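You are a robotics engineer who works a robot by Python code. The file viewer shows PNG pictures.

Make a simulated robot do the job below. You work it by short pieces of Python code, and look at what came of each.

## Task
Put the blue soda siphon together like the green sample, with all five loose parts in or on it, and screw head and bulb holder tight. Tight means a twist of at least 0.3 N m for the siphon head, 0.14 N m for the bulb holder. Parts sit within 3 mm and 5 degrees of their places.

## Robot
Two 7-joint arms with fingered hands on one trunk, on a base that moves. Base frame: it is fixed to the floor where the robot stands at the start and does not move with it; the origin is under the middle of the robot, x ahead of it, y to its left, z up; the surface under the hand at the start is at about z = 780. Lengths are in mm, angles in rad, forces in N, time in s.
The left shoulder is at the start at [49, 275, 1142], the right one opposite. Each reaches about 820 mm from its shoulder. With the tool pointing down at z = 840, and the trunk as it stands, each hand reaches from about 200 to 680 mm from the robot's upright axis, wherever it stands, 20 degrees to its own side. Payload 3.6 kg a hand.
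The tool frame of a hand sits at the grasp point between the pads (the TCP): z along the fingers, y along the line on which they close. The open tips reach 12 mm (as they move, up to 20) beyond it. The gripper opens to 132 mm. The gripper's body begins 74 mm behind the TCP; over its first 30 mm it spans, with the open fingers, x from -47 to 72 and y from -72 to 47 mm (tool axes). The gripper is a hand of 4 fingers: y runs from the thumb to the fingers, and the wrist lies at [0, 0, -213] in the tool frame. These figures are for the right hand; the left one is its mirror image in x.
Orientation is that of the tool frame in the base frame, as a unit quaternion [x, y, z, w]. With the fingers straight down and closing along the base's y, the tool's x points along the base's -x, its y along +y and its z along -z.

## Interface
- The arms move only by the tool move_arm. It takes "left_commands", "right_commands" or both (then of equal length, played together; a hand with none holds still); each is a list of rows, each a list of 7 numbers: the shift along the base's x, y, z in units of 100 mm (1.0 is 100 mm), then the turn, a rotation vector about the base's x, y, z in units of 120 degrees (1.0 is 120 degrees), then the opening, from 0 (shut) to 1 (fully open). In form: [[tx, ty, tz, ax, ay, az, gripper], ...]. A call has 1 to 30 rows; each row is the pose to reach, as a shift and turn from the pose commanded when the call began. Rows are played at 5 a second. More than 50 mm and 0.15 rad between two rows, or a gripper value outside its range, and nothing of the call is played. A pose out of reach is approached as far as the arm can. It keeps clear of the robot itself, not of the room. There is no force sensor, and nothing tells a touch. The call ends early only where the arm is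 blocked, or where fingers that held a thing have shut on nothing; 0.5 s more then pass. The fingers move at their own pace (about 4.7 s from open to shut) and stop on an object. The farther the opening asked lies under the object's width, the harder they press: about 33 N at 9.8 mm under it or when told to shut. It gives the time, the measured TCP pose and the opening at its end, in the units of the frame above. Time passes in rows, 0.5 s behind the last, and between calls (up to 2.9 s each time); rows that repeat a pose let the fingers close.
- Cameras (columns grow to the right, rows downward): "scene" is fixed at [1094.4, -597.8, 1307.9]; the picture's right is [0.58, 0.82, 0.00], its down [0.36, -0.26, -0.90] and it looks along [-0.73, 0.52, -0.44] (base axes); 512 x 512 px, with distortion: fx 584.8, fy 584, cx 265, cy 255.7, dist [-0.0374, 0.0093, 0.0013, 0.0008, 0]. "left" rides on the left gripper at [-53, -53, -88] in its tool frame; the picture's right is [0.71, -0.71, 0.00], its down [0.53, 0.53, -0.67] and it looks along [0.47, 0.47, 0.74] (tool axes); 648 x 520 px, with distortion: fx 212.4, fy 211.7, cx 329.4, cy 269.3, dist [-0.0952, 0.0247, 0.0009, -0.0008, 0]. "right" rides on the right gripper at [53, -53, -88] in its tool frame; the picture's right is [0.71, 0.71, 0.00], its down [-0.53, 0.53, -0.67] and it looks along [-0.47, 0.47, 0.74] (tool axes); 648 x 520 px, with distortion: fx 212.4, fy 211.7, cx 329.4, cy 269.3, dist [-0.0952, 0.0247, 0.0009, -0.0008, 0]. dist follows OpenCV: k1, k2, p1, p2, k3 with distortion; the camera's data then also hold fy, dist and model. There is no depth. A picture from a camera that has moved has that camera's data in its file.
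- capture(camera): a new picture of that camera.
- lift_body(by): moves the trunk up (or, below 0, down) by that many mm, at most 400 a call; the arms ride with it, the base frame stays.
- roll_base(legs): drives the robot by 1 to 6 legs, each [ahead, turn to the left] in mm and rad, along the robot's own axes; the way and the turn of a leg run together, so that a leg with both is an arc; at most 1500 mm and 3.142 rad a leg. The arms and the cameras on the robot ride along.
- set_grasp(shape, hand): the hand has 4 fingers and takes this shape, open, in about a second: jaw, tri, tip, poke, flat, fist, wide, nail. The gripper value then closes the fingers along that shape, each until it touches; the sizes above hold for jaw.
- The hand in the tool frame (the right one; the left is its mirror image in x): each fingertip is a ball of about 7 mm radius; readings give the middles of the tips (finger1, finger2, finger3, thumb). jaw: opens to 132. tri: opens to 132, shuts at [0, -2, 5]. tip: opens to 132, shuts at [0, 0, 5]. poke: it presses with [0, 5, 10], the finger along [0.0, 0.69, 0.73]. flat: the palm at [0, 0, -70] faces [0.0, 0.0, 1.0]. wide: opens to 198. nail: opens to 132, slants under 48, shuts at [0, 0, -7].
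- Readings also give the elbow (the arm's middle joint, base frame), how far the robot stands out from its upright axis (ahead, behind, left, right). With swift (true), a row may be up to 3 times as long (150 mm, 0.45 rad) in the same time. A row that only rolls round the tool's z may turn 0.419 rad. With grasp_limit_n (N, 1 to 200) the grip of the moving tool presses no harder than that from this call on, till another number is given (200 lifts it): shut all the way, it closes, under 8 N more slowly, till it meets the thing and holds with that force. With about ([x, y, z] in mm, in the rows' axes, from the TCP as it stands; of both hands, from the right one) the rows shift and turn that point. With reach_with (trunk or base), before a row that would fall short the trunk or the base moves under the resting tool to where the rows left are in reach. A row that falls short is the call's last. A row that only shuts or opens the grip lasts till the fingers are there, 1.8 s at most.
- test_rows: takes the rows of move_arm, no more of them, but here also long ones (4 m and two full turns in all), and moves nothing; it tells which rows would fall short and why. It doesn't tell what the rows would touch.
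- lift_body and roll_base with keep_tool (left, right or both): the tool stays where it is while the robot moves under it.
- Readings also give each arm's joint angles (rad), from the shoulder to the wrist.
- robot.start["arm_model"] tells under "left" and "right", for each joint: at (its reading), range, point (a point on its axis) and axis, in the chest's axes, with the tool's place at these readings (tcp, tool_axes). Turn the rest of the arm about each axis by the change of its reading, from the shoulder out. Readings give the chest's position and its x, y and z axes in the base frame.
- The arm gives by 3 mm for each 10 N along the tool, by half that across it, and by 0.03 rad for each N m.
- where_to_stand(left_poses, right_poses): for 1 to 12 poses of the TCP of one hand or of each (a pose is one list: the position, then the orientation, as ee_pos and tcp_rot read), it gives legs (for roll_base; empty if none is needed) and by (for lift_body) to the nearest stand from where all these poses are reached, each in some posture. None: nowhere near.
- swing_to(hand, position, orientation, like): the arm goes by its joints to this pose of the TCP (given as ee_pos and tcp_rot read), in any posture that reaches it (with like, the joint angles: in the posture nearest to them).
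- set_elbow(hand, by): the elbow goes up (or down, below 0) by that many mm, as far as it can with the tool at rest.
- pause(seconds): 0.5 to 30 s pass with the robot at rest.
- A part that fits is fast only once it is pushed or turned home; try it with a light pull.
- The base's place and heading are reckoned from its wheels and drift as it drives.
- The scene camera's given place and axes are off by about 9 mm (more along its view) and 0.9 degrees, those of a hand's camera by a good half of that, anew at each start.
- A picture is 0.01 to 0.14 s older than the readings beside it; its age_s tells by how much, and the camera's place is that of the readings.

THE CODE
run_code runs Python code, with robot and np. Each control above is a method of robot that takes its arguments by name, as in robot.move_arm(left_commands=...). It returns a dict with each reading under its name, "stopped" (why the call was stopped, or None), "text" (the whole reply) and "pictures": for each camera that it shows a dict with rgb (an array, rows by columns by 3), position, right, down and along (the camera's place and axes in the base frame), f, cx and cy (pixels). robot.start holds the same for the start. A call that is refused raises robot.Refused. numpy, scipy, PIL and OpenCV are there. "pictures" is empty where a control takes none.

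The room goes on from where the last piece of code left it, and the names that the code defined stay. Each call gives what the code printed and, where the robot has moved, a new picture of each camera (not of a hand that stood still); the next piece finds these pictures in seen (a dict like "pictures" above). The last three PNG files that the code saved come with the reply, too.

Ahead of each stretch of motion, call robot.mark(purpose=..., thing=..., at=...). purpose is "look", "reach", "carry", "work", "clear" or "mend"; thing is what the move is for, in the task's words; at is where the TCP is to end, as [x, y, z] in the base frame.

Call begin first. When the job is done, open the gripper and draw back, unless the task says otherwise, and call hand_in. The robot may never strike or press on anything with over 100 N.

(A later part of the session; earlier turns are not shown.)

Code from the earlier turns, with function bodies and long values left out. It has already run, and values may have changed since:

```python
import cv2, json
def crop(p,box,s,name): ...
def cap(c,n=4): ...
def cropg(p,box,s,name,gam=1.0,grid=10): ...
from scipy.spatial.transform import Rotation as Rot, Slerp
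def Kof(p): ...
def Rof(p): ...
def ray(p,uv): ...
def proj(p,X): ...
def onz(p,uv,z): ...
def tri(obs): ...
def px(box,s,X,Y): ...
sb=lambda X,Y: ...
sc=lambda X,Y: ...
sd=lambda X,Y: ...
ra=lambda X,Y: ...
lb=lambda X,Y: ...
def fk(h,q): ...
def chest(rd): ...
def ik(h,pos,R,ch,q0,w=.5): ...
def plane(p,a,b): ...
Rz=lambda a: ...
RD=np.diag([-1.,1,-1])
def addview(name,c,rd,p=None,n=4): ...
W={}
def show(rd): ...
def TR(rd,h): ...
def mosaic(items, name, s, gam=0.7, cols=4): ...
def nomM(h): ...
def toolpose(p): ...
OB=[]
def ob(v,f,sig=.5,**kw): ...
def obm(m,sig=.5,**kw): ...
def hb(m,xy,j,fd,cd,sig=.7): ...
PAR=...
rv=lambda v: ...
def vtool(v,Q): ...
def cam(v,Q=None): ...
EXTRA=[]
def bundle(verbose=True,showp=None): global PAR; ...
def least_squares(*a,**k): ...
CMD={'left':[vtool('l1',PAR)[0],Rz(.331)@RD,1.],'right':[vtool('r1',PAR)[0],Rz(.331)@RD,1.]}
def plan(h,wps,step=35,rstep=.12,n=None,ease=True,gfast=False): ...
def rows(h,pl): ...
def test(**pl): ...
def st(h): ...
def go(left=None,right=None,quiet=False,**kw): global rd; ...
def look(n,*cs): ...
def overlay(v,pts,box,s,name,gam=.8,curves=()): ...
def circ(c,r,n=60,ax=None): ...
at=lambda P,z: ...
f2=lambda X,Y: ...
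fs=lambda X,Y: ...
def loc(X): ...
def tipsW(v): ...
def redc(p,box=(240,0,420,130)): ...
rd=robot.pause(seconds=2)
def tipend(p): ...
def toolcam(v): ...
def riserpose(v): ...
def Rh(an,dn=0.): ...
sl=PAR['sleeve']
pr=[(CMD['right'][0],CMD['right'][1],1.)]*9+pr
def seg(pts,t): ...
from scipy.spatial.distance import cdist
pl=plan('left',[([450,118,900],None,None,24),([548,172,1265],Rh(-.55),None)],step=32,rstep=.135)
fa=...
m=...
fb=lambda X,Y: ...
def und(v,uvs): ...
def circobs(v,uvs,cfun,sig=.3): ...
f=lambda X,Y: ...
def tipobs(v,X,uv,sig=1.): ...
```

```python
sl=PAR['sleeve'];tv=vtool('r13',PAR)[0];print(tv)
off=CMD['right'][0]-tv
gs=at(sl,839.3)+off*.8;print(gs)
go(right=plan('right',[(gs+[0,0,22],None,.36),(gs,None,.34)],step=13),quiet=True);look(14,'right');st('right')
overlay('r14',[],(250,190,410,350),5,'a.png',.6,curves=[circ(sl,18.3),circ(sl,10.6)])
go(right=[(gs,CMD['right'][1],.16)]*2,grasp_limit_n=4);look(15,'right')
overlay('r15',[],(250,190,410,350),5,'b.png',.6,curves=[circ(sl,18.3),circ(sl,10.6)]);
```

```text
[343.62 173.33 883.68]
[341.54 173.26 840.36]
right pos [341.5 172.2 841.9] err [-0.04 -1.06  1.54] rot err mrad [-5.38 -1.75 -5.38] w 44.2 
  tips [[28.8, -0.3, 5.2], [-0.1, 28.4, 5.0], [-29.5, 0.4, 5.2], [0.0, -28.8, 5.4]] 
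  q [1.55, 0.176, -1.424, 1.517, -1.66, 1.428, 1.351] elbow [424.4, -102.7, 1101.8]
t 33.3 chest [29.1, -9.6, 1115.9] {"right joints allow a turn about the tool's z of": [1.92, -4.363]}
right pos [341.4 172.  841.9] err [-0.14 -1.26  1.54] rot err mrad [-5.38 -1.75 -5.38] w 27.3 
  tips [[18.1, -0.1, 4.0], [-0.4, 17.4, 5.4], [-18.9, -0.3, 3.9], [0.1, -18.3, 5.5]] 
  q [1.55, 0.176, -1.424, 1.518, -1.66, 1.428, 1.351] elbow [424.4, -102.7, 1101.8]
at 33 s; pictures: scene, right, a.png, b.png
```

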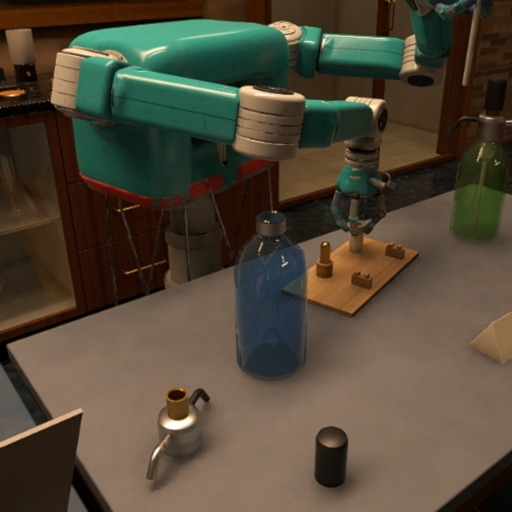

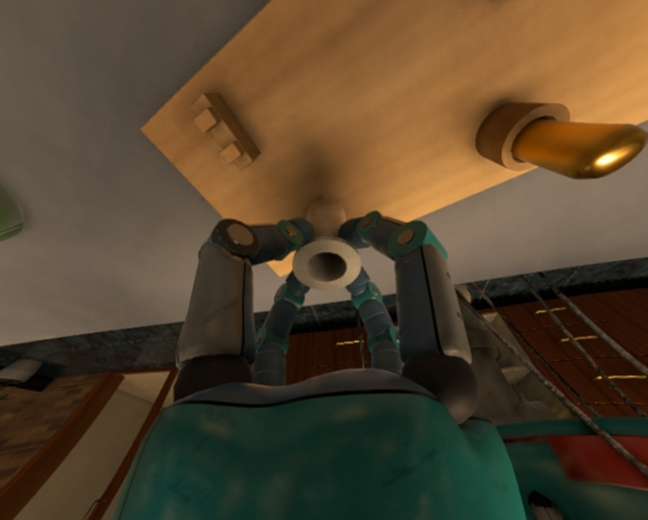

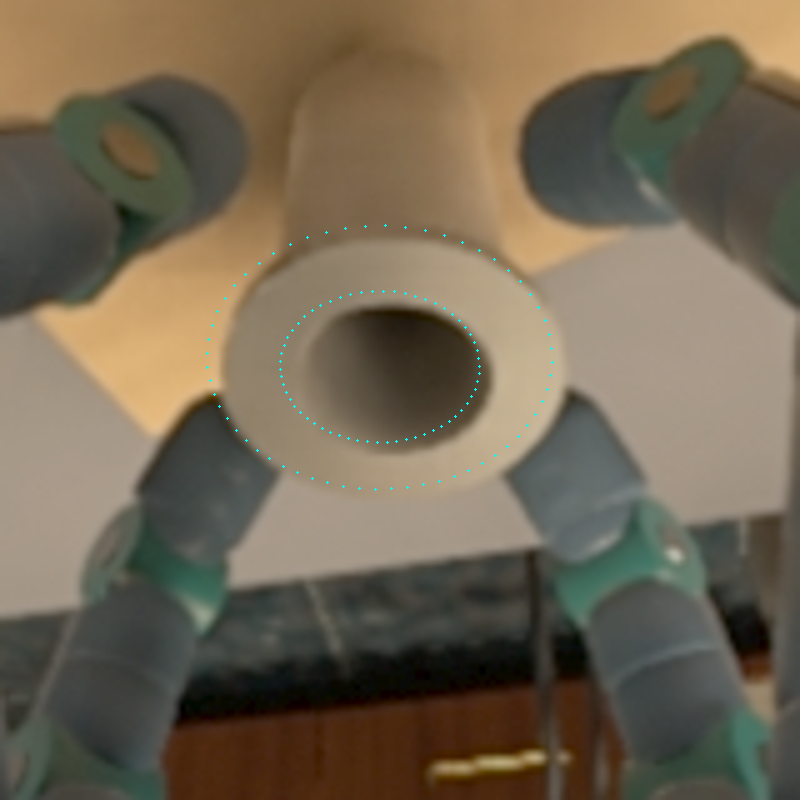

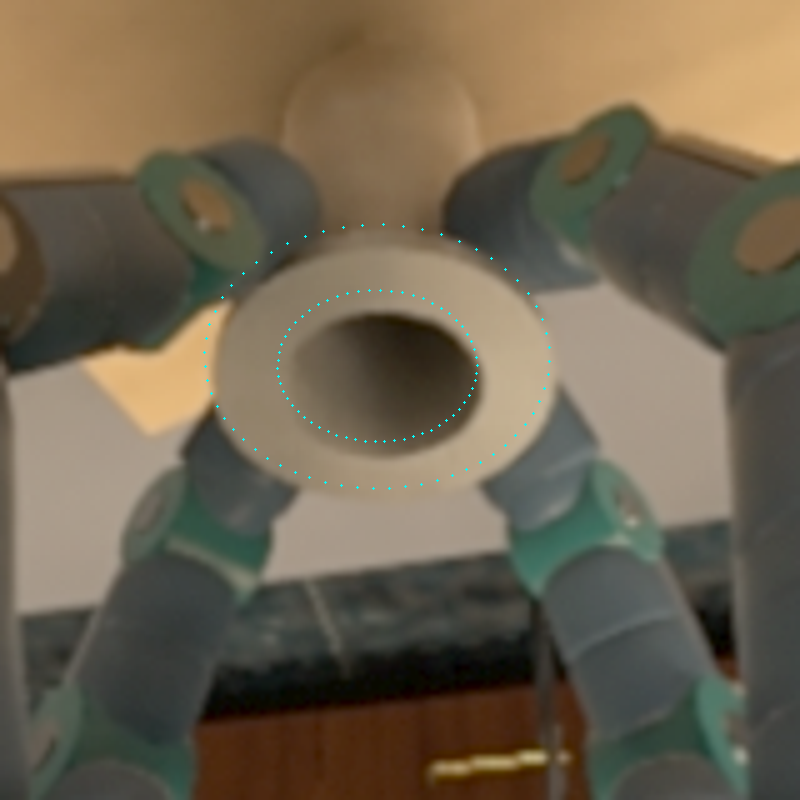

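```python
nk=PAR['neck']
robot.mark(purpose='carry',thing='white neck sleeve',at=[525,-168,1020])
pr=plan('right',[(gs+[2,-5,45],None,None,22),([425,10,1040],Rz(2.7)@RD,None),([495,-112,1084],Rz(3.1)@RD,None),(at(nk,1074),Rz(3.3)@RD,None,20)],step=34,rstep=.13)
go(right=pr);look(16,'right','scene','left')
t,R=vtool('r16',PAR);top=t+R@[0,0,-5];bot=t+R@[0,0,54]
cv=[circ(nk,19.5),circ(at(nk,nk[2]-17),19.5),circ(top,18.3),circ(bot,13)]
fa=overlay('r16',[],(270,140,385,305),7,'a.png',.6,curves=cv)
fs=overlay('s16',[],(225,130,320,250),9,'b.png',.7,curves=cv)
```

```text
t 38.6 chest [29.1, -9.7, 1115.8] {"right joints allow a turn about the tool's z of": [3.491, -2.443]}
right pos [ 523.6 -168.7 1076.3] err [-1.3  -0.32  2.3 ] rot err mrad [ 0.    0.   -2.26] w 26.9 
  tips [[18.1, -0.1, 4.0], [-0.4, 17.4, 5.4], [-18.3, -0.2, 5.5], [0.1, -18.3, 5.5]] 
  q [1.573, 1.332, -1.063, 1.855, -1.25, 1.796, -0.469] elbow [410.7, -423.9, 1216.0]
at 39 s; pictures: scene, right, a.png, b.png
```

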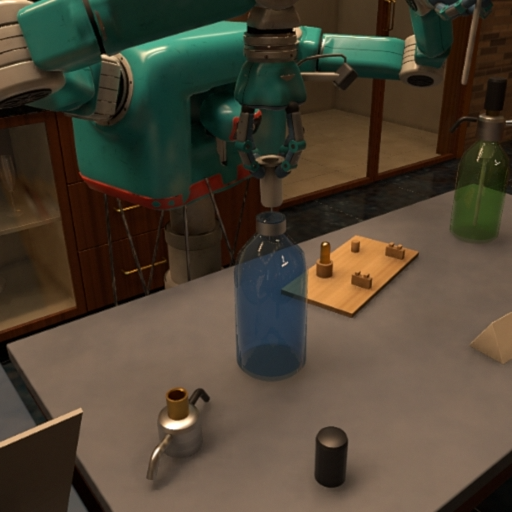

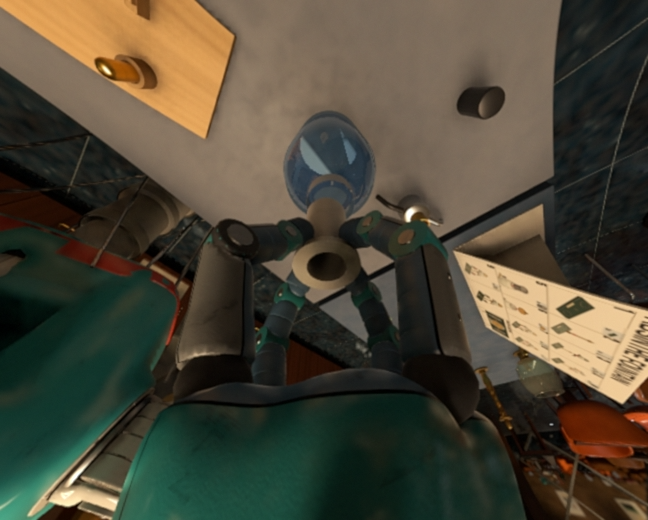

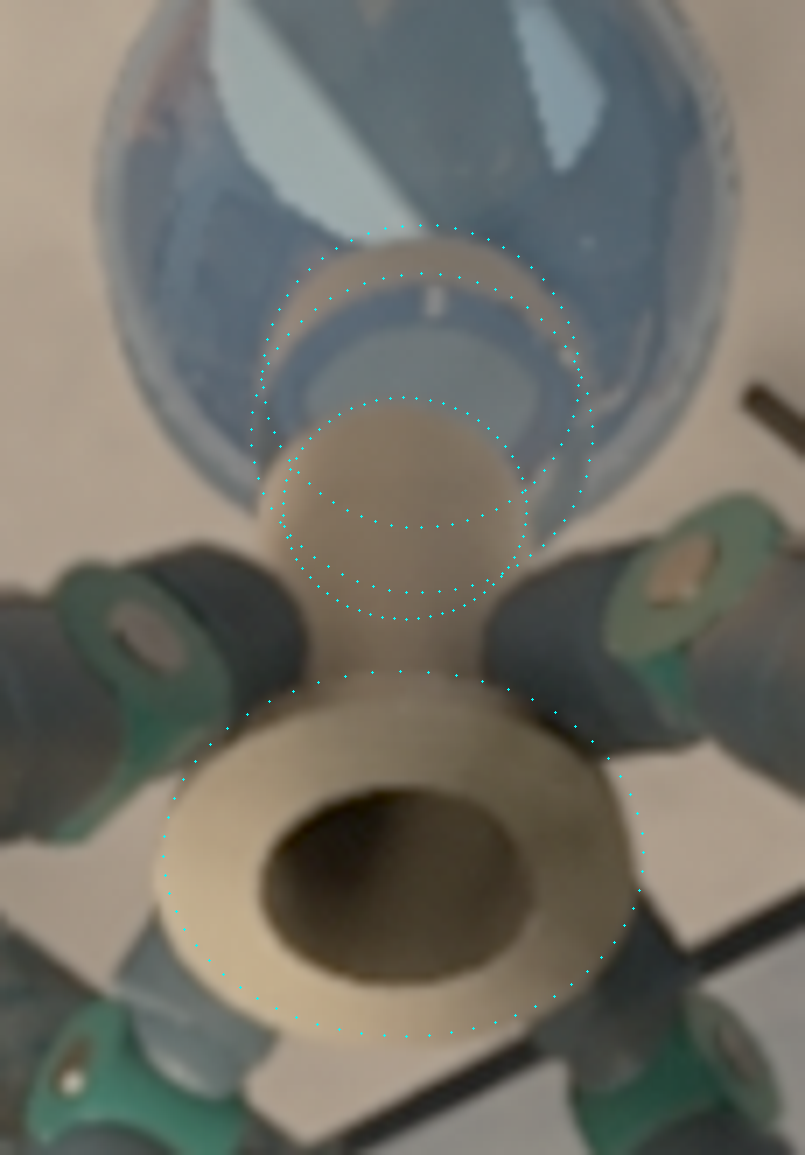

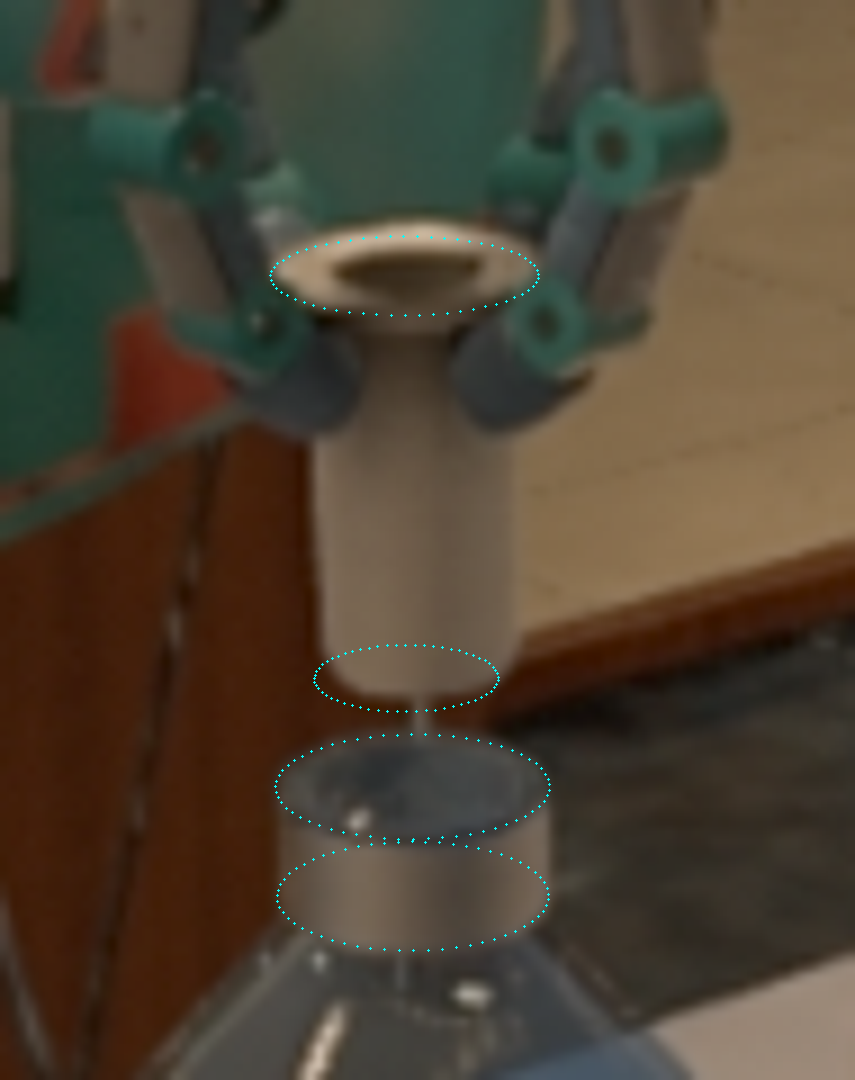

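```python
PAR['nkr']=np.array([19.5,17.])
circobs('r16',[fa(*q) for q in[(423,284),(300,335),(548,335)]],lambda Q:(Q['neck'],Q['nkr'][0]),.4)
circobs('r16',[fa(*q) for q in[(423,236),(310,283),(535,283)]],lambda Q:(Q['neck']-[0,0,Q['nkr'][1]],Q['nkr'][0]),.4)
circobs('s0',[fs(*q) for q in[(278,790),(551,790),(414,841)]],lambda Q:(Q['neck'],Q['nkr'][0]),.5)
circobs('s0',[fs(*q) for q in[(278,897),(551,897),(414,952)]],lambda Q:(Q['neck']-[0,0,Q['nkr'][1]],Q['nkr'][0]),.5)
m=mosaic([(W['r16'],180,110,55,55),(W['r16'],208,10,55,55),(W['r16'],85,40,55,55),(W['r16'],453,75,55,55),(W['r16'],370,180,55,55),(W['l16'],300,335,55,55)],'a.png',7,.6,cols=3)
overlay('l16',[],(230,0,430,400),3,'b.png',.7);print(cam('r16')['right'])
```

```text
[ 0.81 -0.59  0.01]
at 39 s; pictures: a.png, b.png
```

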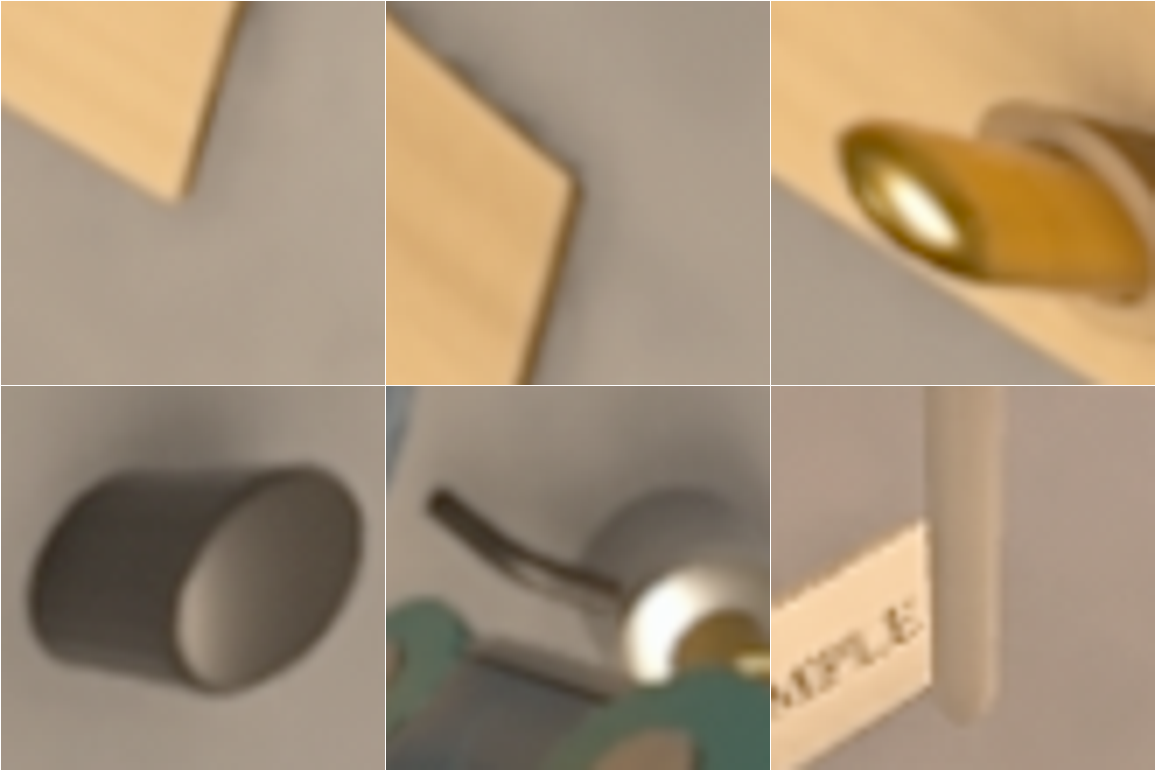

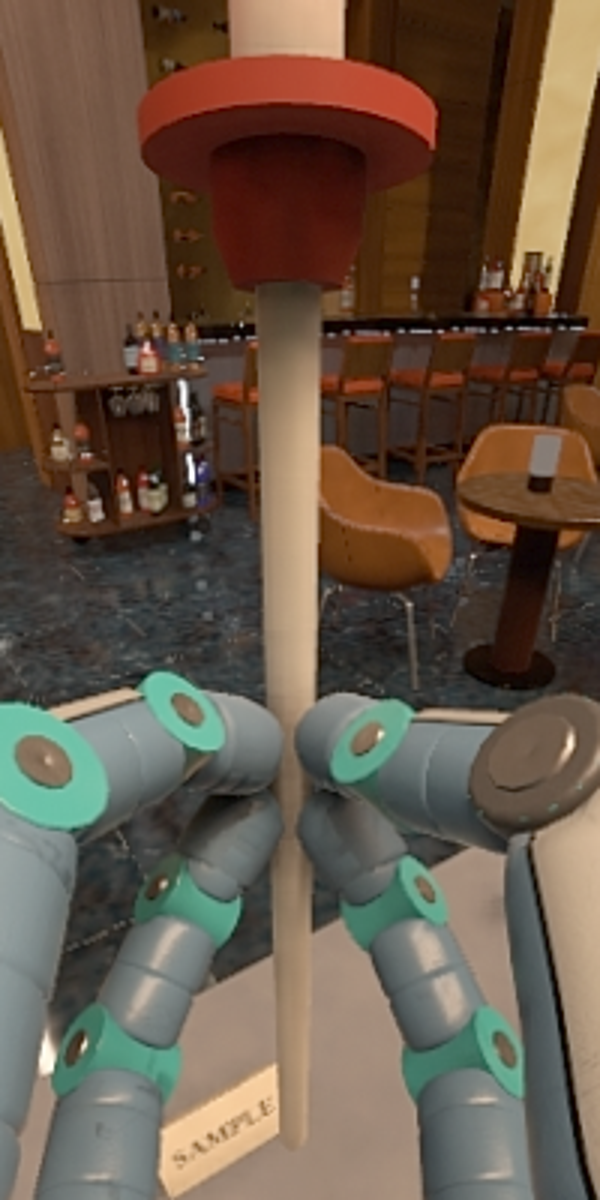

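```python
def rp(v,Lp,Rp,Ep):
    c=toolcam(v);o,d1=ray(c,Lp);_,d2=ray(c,Rp);d=(d1+d2);d/=np.linalg.norm(d);F=o+d*16.5/np.sin(np.arccos(d1@d2)/2)
    _,de=ray(c,Ep);b=de@(o-F);E=o+de*(-b+np.sqrt(b*b-((o-F)@(o-F)-209**2)))
    M=np.array([[.7071,.7071,0],[.7071,-.7071,0],[0,0,1]]);F_,E_=M@F,M@E;G=F_+(E_-F_)*(-F_[0])/(E_[0]-F_[0]);print(v,'flange',F_,'end',E_,'grip',G,'tilt',round((F_[2]-E_[2])/209,3));return F,E
def flpx(v):
    a=W[v]['rgb'][0:90,255:395].astype(float);m=(a[...,0]/(a[...,1]+3)>2.6)&(a[...,0]>50)&(a[...,0]/(a[...,2]+3)>2.6)
    n,lab,stt,_=cv2.connectedComponentsWithStats(cv2.morphologyEx(m.astype(np.uint8),cv2.MORPH_OPEN,np.ones((3,3))));m=lab==1+np.argmax(stt[1:,4])
    xs=np.where(m.any(0))[0];return (255+xs[0]-.5,np.where(m[:,xs[0]+1])[0].mean()),(255+xs[-1]+.5,np.where(m[:,xs[-1]-1])[0].mean())
for v in('l12','l13','l16'):print(flpx(v))
f=lambda X,Y:px((230,0),3,X,Y)
rp('l13',(267.7,35),(377,35),(328.5,370.5));F,E=rp('l16',f(138,128),f(438,130),f(292,1140))
obm(m,.5,bB=(178,209),bA=(573,181));obm(m,1,bulb=(916,198),holder=(267,579),lever=(437,499))
bundle(showp=['scene','right','zz','bulb','neck','nkr','sock','holder','v_r16'])
c1,c2=cam('r16'),cam('s16')
def lateral(c,uv):
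    o,d=ray(c,uv);n=np.cross(d,[0,0,1]);n/=np.linalg.norm(n);return n[:2],n@o
def xy2(*a):
    L=[lateral(*x) for x in a];return np.linalg.lstsq(np.array([l[0] for l in L]),[l[1] for l in L],rcond=None)[0]
print('bottom',xy2((c1,fa(396,520)),(c2,fs(420,650))),'top',xy2((c1,fa(397,885)),(c2,fs(409,268))),'neck',xy2((c1,fa(423,440)),(c2,fs(414.5,790))),vtool('r16',PAR)[0])
mosaic([(W['l13'],255,5,135,100),(W['l16'],255,5,135,100),(W['l13'],260,210,135,100),(W['l16'],260,210,135,100)],'a.png',5,.6,cols=2)
```

```text
((np.float64(265.5), np.float64(30.0)), (np.float64(379.5), np.float64(33.0)))
((np.float64(267.5), np.float64(34.0)), (np.float64(377.5), np.float64(29.5)))
((np.float64(275.5), np.float64(40.0)), (np.float64(375.5), np.float64(39.0)))
l13 flange [-83.64  -0.36  12.11] end [125.     1.29  -0.03] grip [0.   0.3  7.24] tilt 0.058
l16 flange [-82.97   0.53  18.92] end [124.24  -0.2   -8.36] grip [0.   0.24 7.99] tilt 0.131
cost 170.42896858202715 dof 205
 res l0 rtop [-0.64  1.05]
 res l0 tNL [1.47 0.52]
 res r0 rtop [-1.14 -0.45]
scene [-10.92  18.21 -15.05   0.92   7.73  12.44] +- [1.79 1.37 1.42 1.7  1.52 1.28]
right [ 0.02  1.34 -3.52 -2.18  1.32  9.47] +- [0.27 0.26 0.43 1.19 1.19 1.3 ]
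zz [779.26 787.91] +- [0.98 0.71]
sock [ 589.33 -351.73  851.87] +- [0.81 0.71 1.03]
holder [ 734.82 -240.54  834.65] +- [1.12 1.15 1.52]
bulb [380.49  58.57 847.65] +- [0.47 0.42 0.75]
neck [ 525.1  -168.81 1006.45] +- [0.49 0.46 0.6 ]
nkr [19.38 16.9 ] +- [0.22 0.3 ]
v_r16 [ 0.45  0.33 -0.64 -0.34 -0.66 -0.49] +- [0.47 0.47 0.54 1.12 1.13 1.11]
bottom [ 523.28 -166.21] top [ 522.72 -167.45] neck [ 525.22 -168.69] [ 523.33 -167.58 1075.46]
at 39 s; pictures: a.png
```

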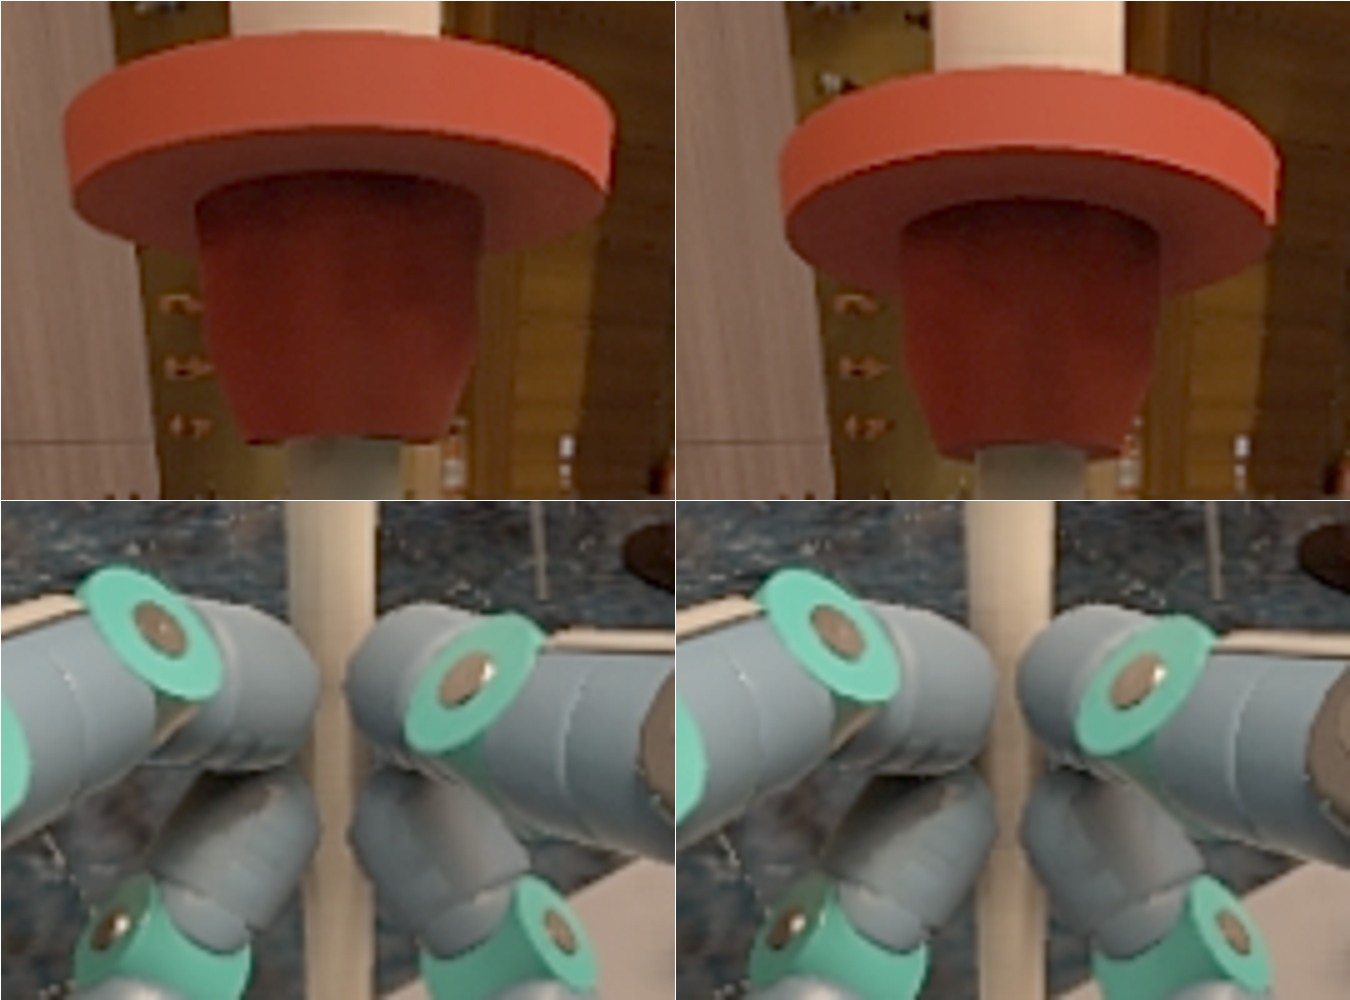

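```python
c=CMD['right'][0];a=c+[1.95,-2.4,0];b=c+[2.4,-1.4,0]
pr=[(at(a,z),CMD['right'][1],.16) for z in(1069,1063,1058,1051)]+[(at(a+(b-a)*k,z),CMD['right'][1],.16) for k,z in((.3,1041),(.6,1031),(.9,1023),(1,1019))]
pl=plan('left',[([532,35,1205],Rh(-.62,-.15),None)],n=8)
go(left=pl,right=pr,grasp_limit_n=1.5);look(17,'right','scene','left')
fs=overlay('s17',[],(225,160,320,280),8,'b.png',.7)
print(flpx('l17'));fl=overlay('l17',[],(260,200,400,420),5,'a.png',.7)
```

```text
t 40.6 chest [29.4, -10.4, 1117.7] {"left joints allow a turn about the tool's z of": [2.967, -1.222], "right joints allow a turn about the tool's z of": [3.491, -2.443]}
left pos [ 531.8   33.4 1207.1] err [-0.2 -1.6  2.1] rot err mrad [5.53 2.44 0.4 ] w 13.3 
  tips [[-13.1, 0.1, 4.8], [-0.4, 13.1, 4.5], [12.2, -0.3, 4.9], [0.1, -12.7, 5.5]] 
  q [1.162, 0.269, -0.665, 1.878, -2.852, 0.733, -0.072] elbow [253.0, 365.0, 1010.4]
right pos [ 526.5 -169.7 1020.8] err [-0.8   0.08  1.8 ] rot err mrad [ 0.    0.   -2.26] w 27.7 
  tips [[18.4, -0.4, 4.9], [-0.5, 17.8, 3.7], [-19.2, -0.2, 4.8], [-0.6, -19.6, 5.4]] 
  q [1.459, 1.34, -1.093, 1.918, -1.332, 1.688, -0.473] elbow [410.4, -433.6, 1196.4]
Traceback (most recent call last):
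  File "code35", line 7, in <module>
    print(flpx('l17'));fl=overlay('l17',[],(260,200,400,420),5,'a.png',.7)
          ~~~~^^^^^^^
  File "code34", line 8, in flpx
    n,lab,stt,_=cv2.connectedComponentsWithStats(cv2.morphologyEx(m.astype(np.uint8),cv2.MORPH_OPEN,np.ones((3,3))));m=lab==1+np.argmax(stt[1:,4])
                                                                                                                              ~~~~~~~~~^^^^^^^^^^^
ValueError: attempt to get argmax of an empty sequence
at 41 s; pictures: scene, right, left, b.png
```

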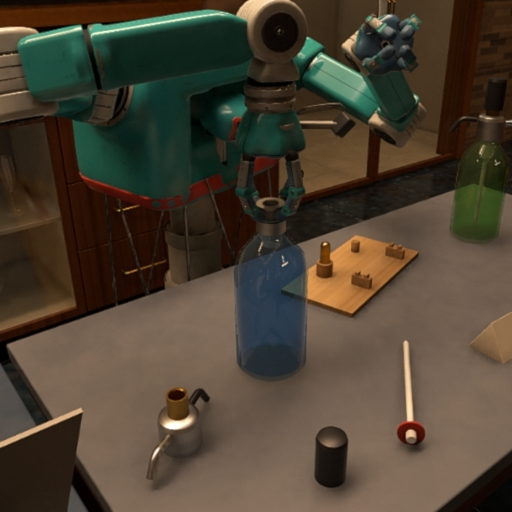

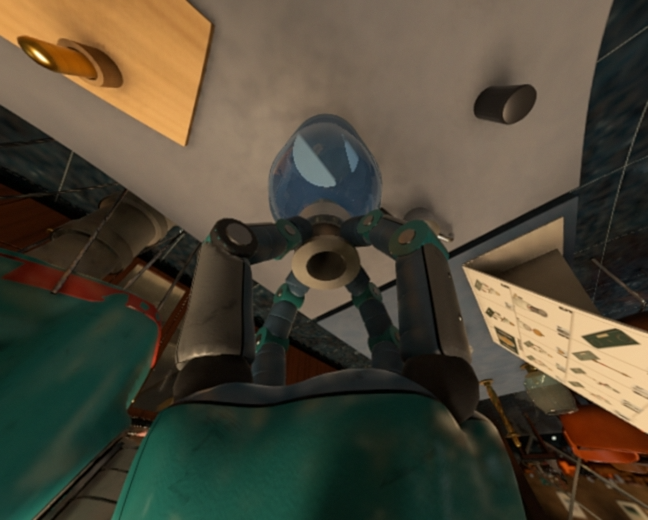

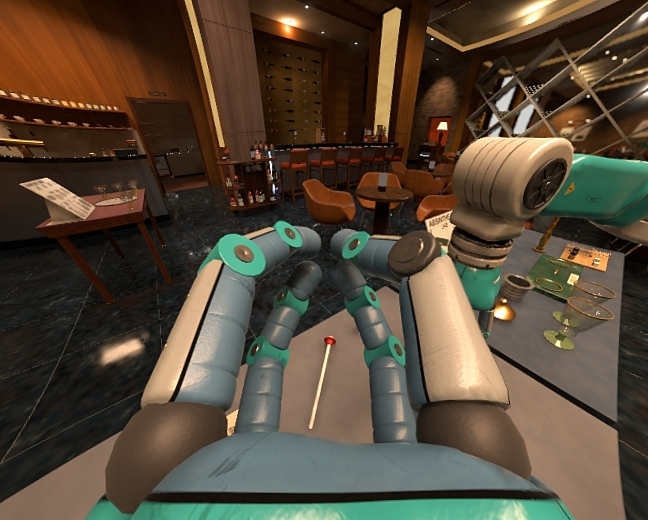

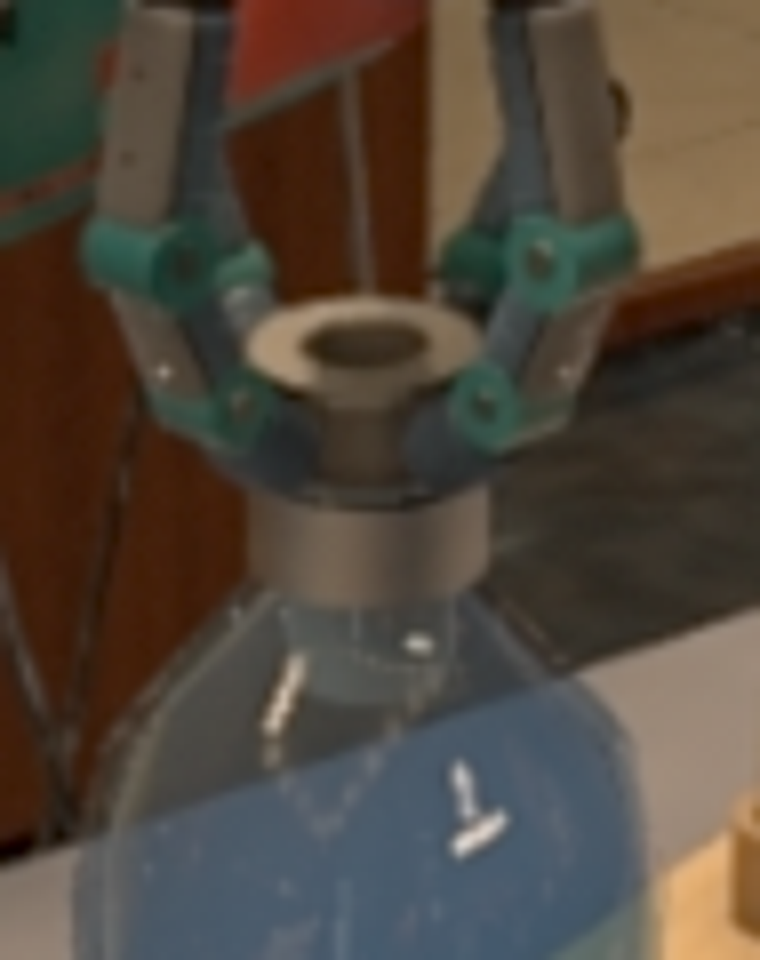

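```python
look(18,'scene','left','right')
mosaic([(W['s17'],312,312,200,200),(W['s18'],312,312,200,200)],'a.png',3,.7,cols=2)
print(onz(cam('s17'),(411,433),796),onz(cam('s17'),(406,343),783))
```

```text
[ 755.75 -132.21  796.  ] [613.2   19.73 783.  ]
at 41 s; pictures: a.png
```

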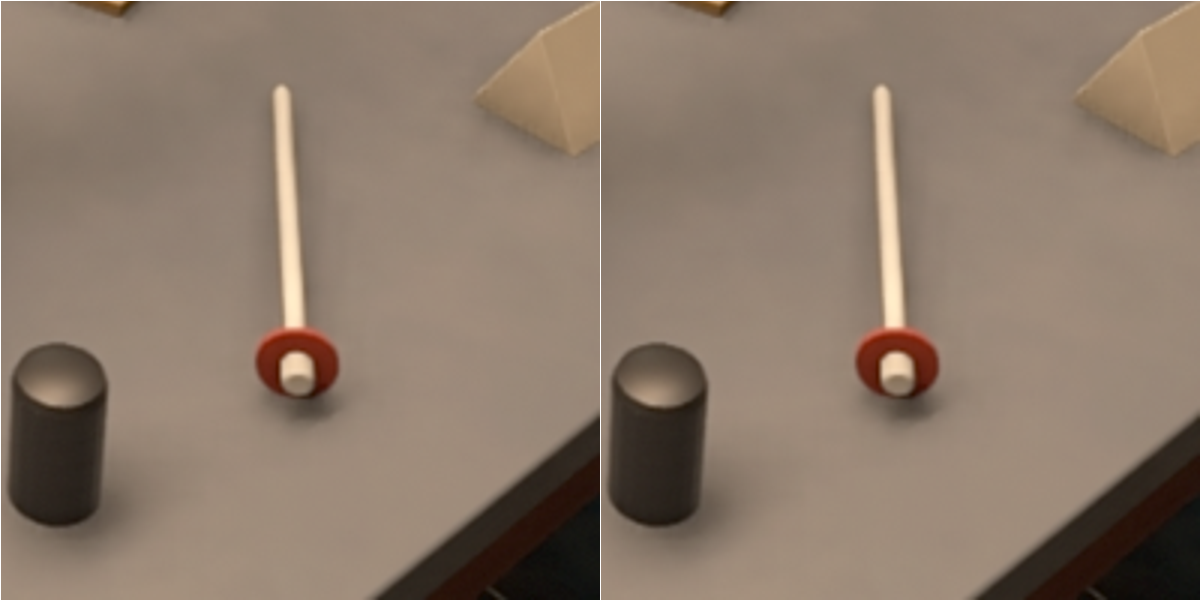

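```python
robot.mark(purpose='clear',thing='white neck sleeve',at=[527,-170,1020])
go(right=[(CMD['right'][0],CMD['right'][1],.34)]);look(19,'right','scene','left')
nk=PAR['neck']
fs=overlay('s19',[],(225,170,320,280),8,'a.png',.7,curves=[circ(nk+[0,0,2.5],18.3)])
m=mosaic([(W['s19'],390,412,42,42),(W['s19'],386,328,42,42),(W['l19'],308,322,42,42),(W['l19'],292,398,42,42)],'b.png',8,.7)
```

```text
t 42.0 chest [29.4, -10.3, 1117.8] {"right joints allow a turn about the tool's z of": [3.491, -2.443]}
right pos [ 526.7 -169.9 1021.2] err [-0.6  -0.12  2.2 ] rot err mrad [ 0.    0.   -4.25] w 45.4 
  tips [[29.2, 0.5, 4.4], [0.0, 27.6, 4.4], [-29.2, -0.6, 4.8], [0.1, -29.2, 4.7]] 
  q [1.461, 1.34, -1.093, 1.918, -1.332, 1.688, -0.473] elbow [411.2, -431.1, 1196.6]
at 42 s; pictures: scene, right, a.png, b.png
```

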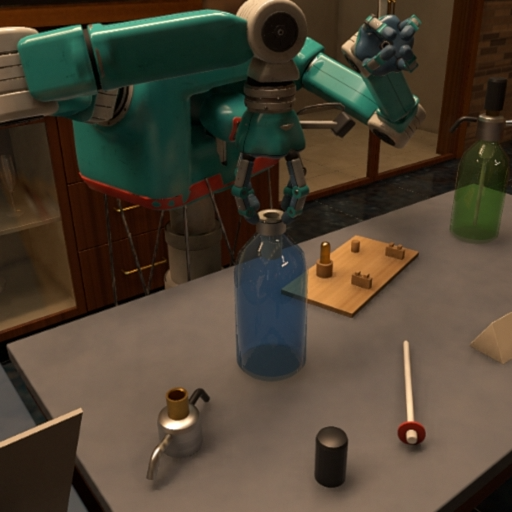

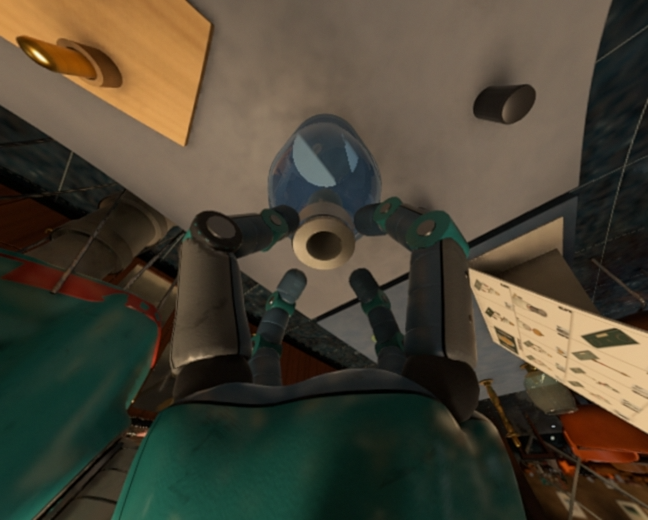

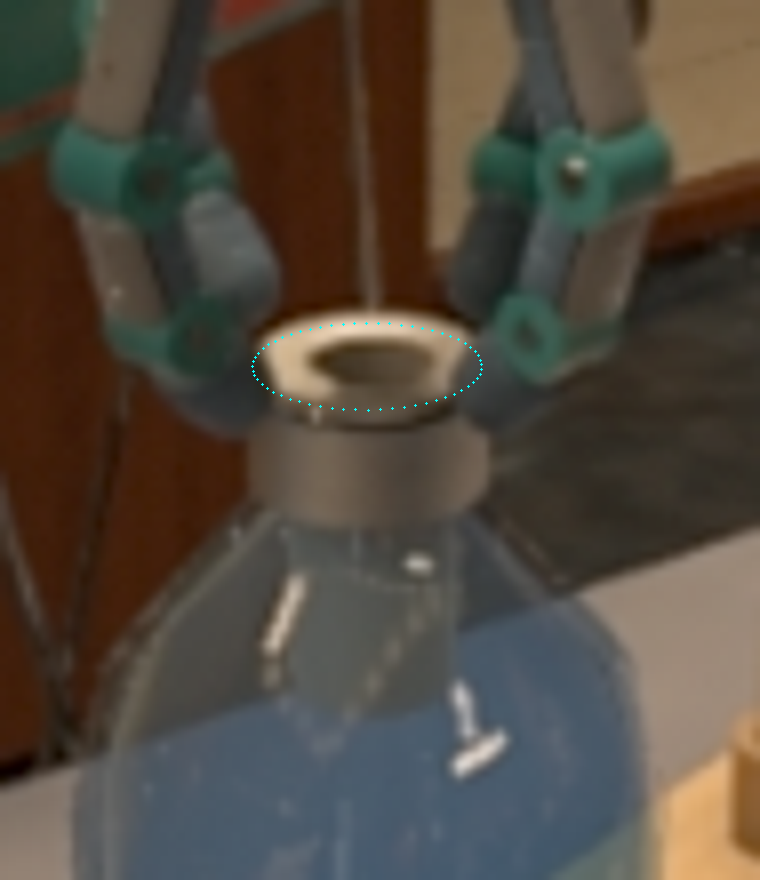

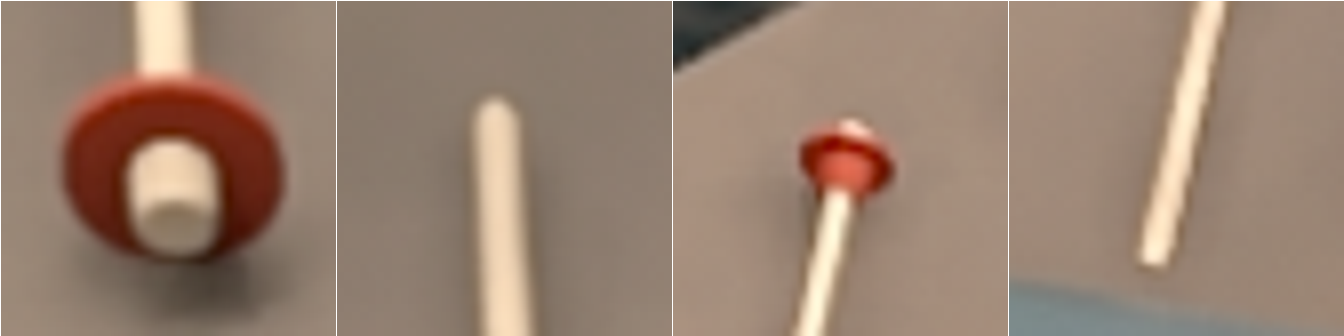

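```python
def trim(m,*q): return tri([(cam(m(*x)[0]),m(*x)[1]) for x in q])
F,e=trim(m,(173,166),(847,163));E,e2=trim(m,(496,116),(1154,255));print(F,e,E,e2,np.linalg.norm(F-E))
print(redc(W['s17'],(390,410,435,455)),redc(W['s19'],(390,410,435,455)))
def Rgrasp(F,E,roll):
    u=(F-E)/np.linalg.norm(F-E);n=np.cross(u,[0,0,1]);n/=np.linalg.norm(n);dn=np.cross(u,n)
    z=dn*np.cos(roll)-n*np.sin(roll);return Rr_(u,z),u
def Rr_(u,z):  # right hand, camera towards u
    o=np.cross(z,u);return np.array([(u+o)/2**.5,(-u+o)/2**.5,z]).T
RG,uu=Rgrasp(F,E,np.radians(11));print(np.linalg.det(RG),RG[:,2])
G=F-42*uu-5*RG[:,2];print(G)
hov=G-65*RG[:,2]
pr=plan('right',[([531,-168,1050],None,None,20),([660,-130,1000],Rz(2.3)@RD,.3),(hov,RG,.28)],step=32,rstep=.135);print(len(pr))
test(right=pr+[(G,RG,.28)])
q=np.array(rd['right_joint angles'])
for p in pr[::3]+[pr[-1],(G,RG,0)]:
    q,e,pts=ik('right',p[0],p[1],chest(rd),q);print(q,round(e,1),pts[3],cdist(seg(pts,p[0]),[nk+[0,0,3]]).min().round(),np.linalg.norm(pts[5]-pts[1]).round())
qg=q
for an in(.9,1.2,1.5):
    RU=Rr_(np.array([0,0,1.]),np.array([np.cos(an),np.sin(an),0]))
    print(an,Rot.from_matrix(RU@RG.T).magnitude());sl_=Slerp([0,1],Rot.from_matrix([RG,RU]))
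    test(right=[pr[5],pr[-1],(G,RG,.28),(G+[0,0,80],RG,.28),(np.array([640,-130,1080]),sl_(.5).as_matrix(),.2),(at(nk,1195),RU,.2),(at(nk,1040),RU,.2)])
```

```text
[ 755.16 -130.92  796.01] [0.28 0.28] [612.36  19.7  784.37] [0.23 0.23] 207.877759910768
(np.float64(410.53), np.float64(430.45), 301) (np.float64(411.08), np.float64(430.61), 299)
0.9999999999999999 [ 0.18  0.09 -0.98]
[ 725.43 -100.94  798.56]
18
every row is in reach
right fingertips at the last pose, as now bent (base frame): [[726.0, -129.0, 793.0], [699.0, -100.0, 791.0], [727.0, -72.0, 798.0], [755.0, -101.0, 800.0]]
[ 1.46  1.33 -1.1   1.91 -1.34  1.69 -0.48] 0.0 [ 411.34 -431.86 1195.99] 14.0 395.0
[ 1.52  1.31 -1.09  1.83 -1.31  1.74 -0.38] 0.0 [ 415.5  -421.88 1205.43] 42.0 412.0
[ 1.53  1.19 -1.16  1.6  -1.38  1.72 -0.12] 0.0 [ 435.05 -389.67 1197.28] 72.0 461.0
[ 1.54  1.02 -1.22  1.28 -1.45  1.69  0.1 ] 0.0 [ 455.   -343.02 1183.33] 131.0 517.0
[ 1.48  0.95 -1.24  1.17 -1.52  1.53  0.42] 0.0 [ 461.37 -329.01 1159.04] 164.0 533.0
[ 1.36  0.89 -1.26  1.13 -1.63  1.31  0.78] 0.0 [ 463.51 -321.72 1118.81] 120.0 539.0
[ 1.33  0.87 -1.27  1.11 -1.66  1.26  0.87] 0.0 [ 463.36 -318.81 1107.7 ] 105.0 541.0
[ 1.26  0.74 -1.29  0.92 -1.68  1.15  0.79] 0.0 [ 462.63 -290.09 1072.5 ] 68.0 564.0
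0.9 2.0322067369279413
every row is in reach
right fingertips at the last pose, as now bent (base frame): [[544.0, -178.0, 1062.0], [544.0, -177.0, 1022.0], [512.0, -152.0, 1021.0], [512.0, -152.0, 1062.0]]
1.2 2.217099321363141
every row is in reach
right fingertips at the last pose, as now bent (base frame): [[546.0, -172.0, 1062.0], [545.0, -171.0, 1022.0], [508.0, -157.0, 1021.0], [508.0, -157.0, 1062.0]]
1.5 2.4152882625806944
every row is in reach
right fingertips at the last pose, as now bent (base frame): [[546.0, -165.0, 1062.0], [545.0, -165.0, 1022.0], [505.0, -162.0, 1021.0], [505.0, -162.0, 1062.0]]
at 42 s; pictures: scene
```

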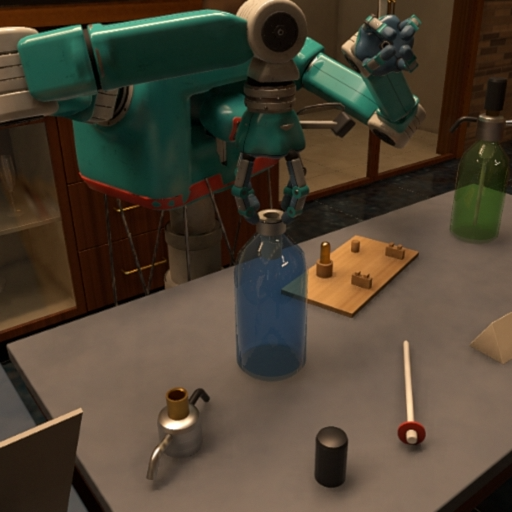

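```python
robot.mark(purpose='mend',thing='riser tube',at=[725,-101,799])
go(right=pr);look(20,'right','scene','left')
m=mosaic([(W['s20'],390,412,42,42),(W['s20'],386,328,42,42),(W['l20'],308,322,42,42),(W['l20'],292,398,42,42)],'b.png',8,.7)
fa=overlay('r20',[F,E],(250,60,400,380),4,'a.png',.7)
```

```text
t 45.9 chest [31.0, -9.0, 1117.4] {"right joints allow a turn about the tool's z of": [2.094, -3.84]}
right pos [ 713.6 -106.9  863.9] err [-0.37 -0.01  1.63] rot err mrad [ 2.75  6.54 -2.4 ] w 38.2 
  tips [[25.3, 0.1, 4.7], [-0.3, 26.0, 5.0], [-25.0, -0.5, 4.9], [0.1, -26.4, 4.6]] 
  q [1.337, 0.876, -1.279, 1.126, -1.648, 1.262, 0.881] elbow [461.7, -322.0, 1111.7]
at 46 s; pictures: scene, right, b.png, a.png
```

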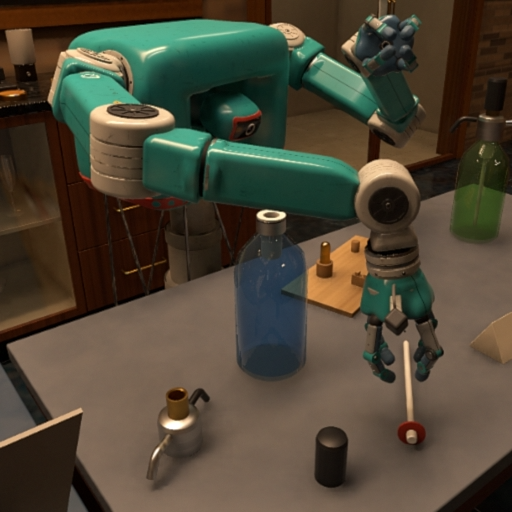

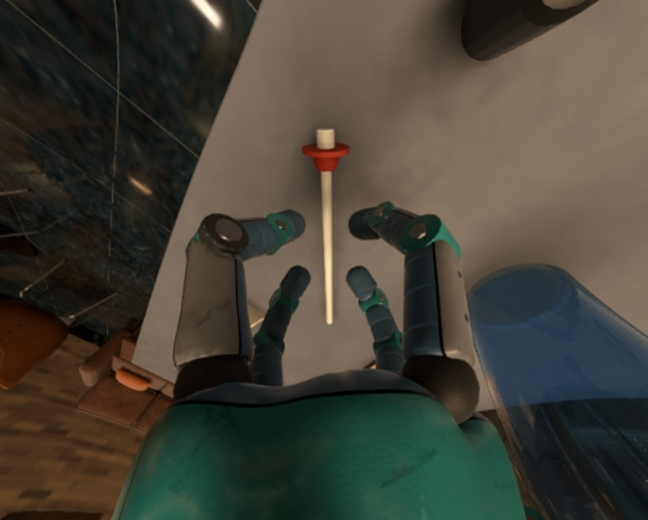

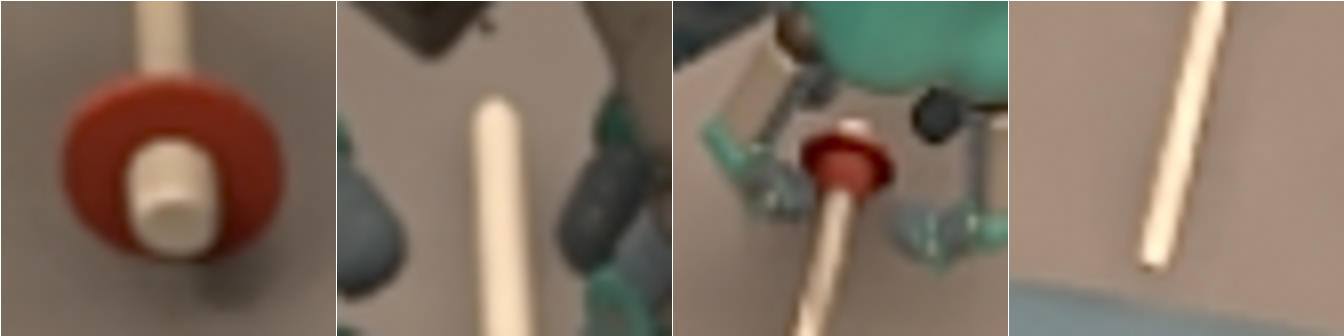

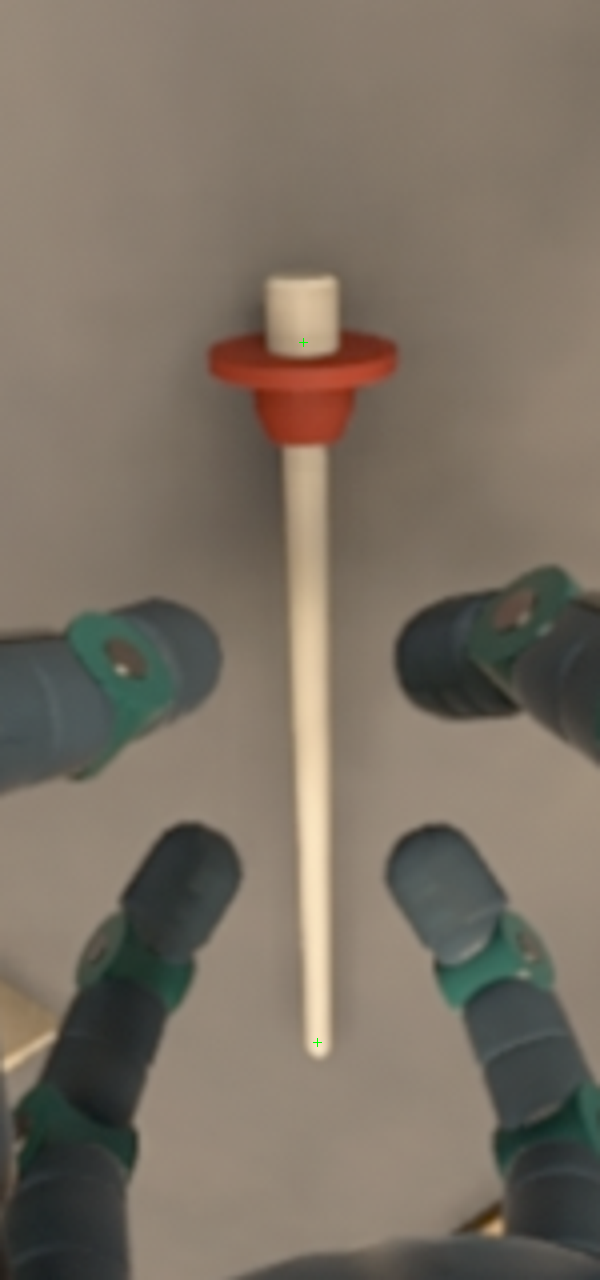

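```python
MR=np.array([[-.7071,.7071,0],[.7071,.7071,0],[0,0,1]])
def rp(v,Lp,Rp,Ep):
    c=toolcam(v);o,d1=ray(c,Lp);_,d2=ray(c,Rp);d=(d1+d2);d/=np.linalg.norm(d);F=o+d*16.5/np.sin(np.arccos(d1@d2)/2)
    _,de=ray(c,Ep);b=de@(o-F);E=o+de*(-b+np.sqrt(b*b-((o-F)@(o-F)-209**2)))
    F_,E_=MR@F,MR@E;G=F_+(E_-F_)*(-F_[0])/(E_[0]-F_[0]);print(v,'flange',F_,'end',E_,'grip',G,'tilt',round((F_[2]-E_[2])/209,3));return F,E
Ft,Et=rp('r20',fa(209,361),fa(397,360),fa(318,1047));t,R=vtool('r20',PAR);print(t+R@Ft,t+R@Et)
F2,e=tri([(cam('r20'),fa(303,360)),(cam('s20'),m(173,166)[1])]);E2,e2=tri([(cam('r20'),fa(318,1047)),(cam('l20'),m(1154,257)[1])]);print(F2,e,E2,e2,MR@R.T@(F2-t),MR@R.T@(E2-t))
rd=robot.set_elbow(hand='right',by=75);print(rd['stopped']);st('right')
def clr():
    c,C=chest(rd);pts=fk('right',rd['right_joint angles'])[2]@C.T+c
    print('forearm axis to bottle top',cdist(np.linspace(pts[3],pts[5],60),[nk+[0,0,3]]).min().round())
clr()
```

```text
r20 flange [-39.85  -0.91  73.44] end [169.15   0.15  73.57] grip [ 0.   -0.7  73.46] tilt -0.001
[ 753.38 -128.35  793.98] [609.52  22.87 783.06]
[ 753.24 -128.33  793.16] [0.26 0.26] [611.69  20.23 785.61] [0.23 0.23] [-39.69  -0.67  74.23] [165.62  -0.07  71.19]
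None
right pos [ 713.3 -106.8  863.9] err [-0.67  0.09  1.63] rot err mrad [ 2.52  3.78 -1.11] w 38.4 
  tips [[25.3, 0.1, 4.7], [-0.3, 26.0, 5.0], [-25.7, -0.3, 5.3], [0.1, -26.4, 4.6]] 
  q [1.674, 0.857, -1.979, 1.126, -1.129, 0.93, 0.813] elbow [468.8, -292.4, 1185.5]
forearm axis to bottle top 131.0
at 47 s; pictures: scene
```

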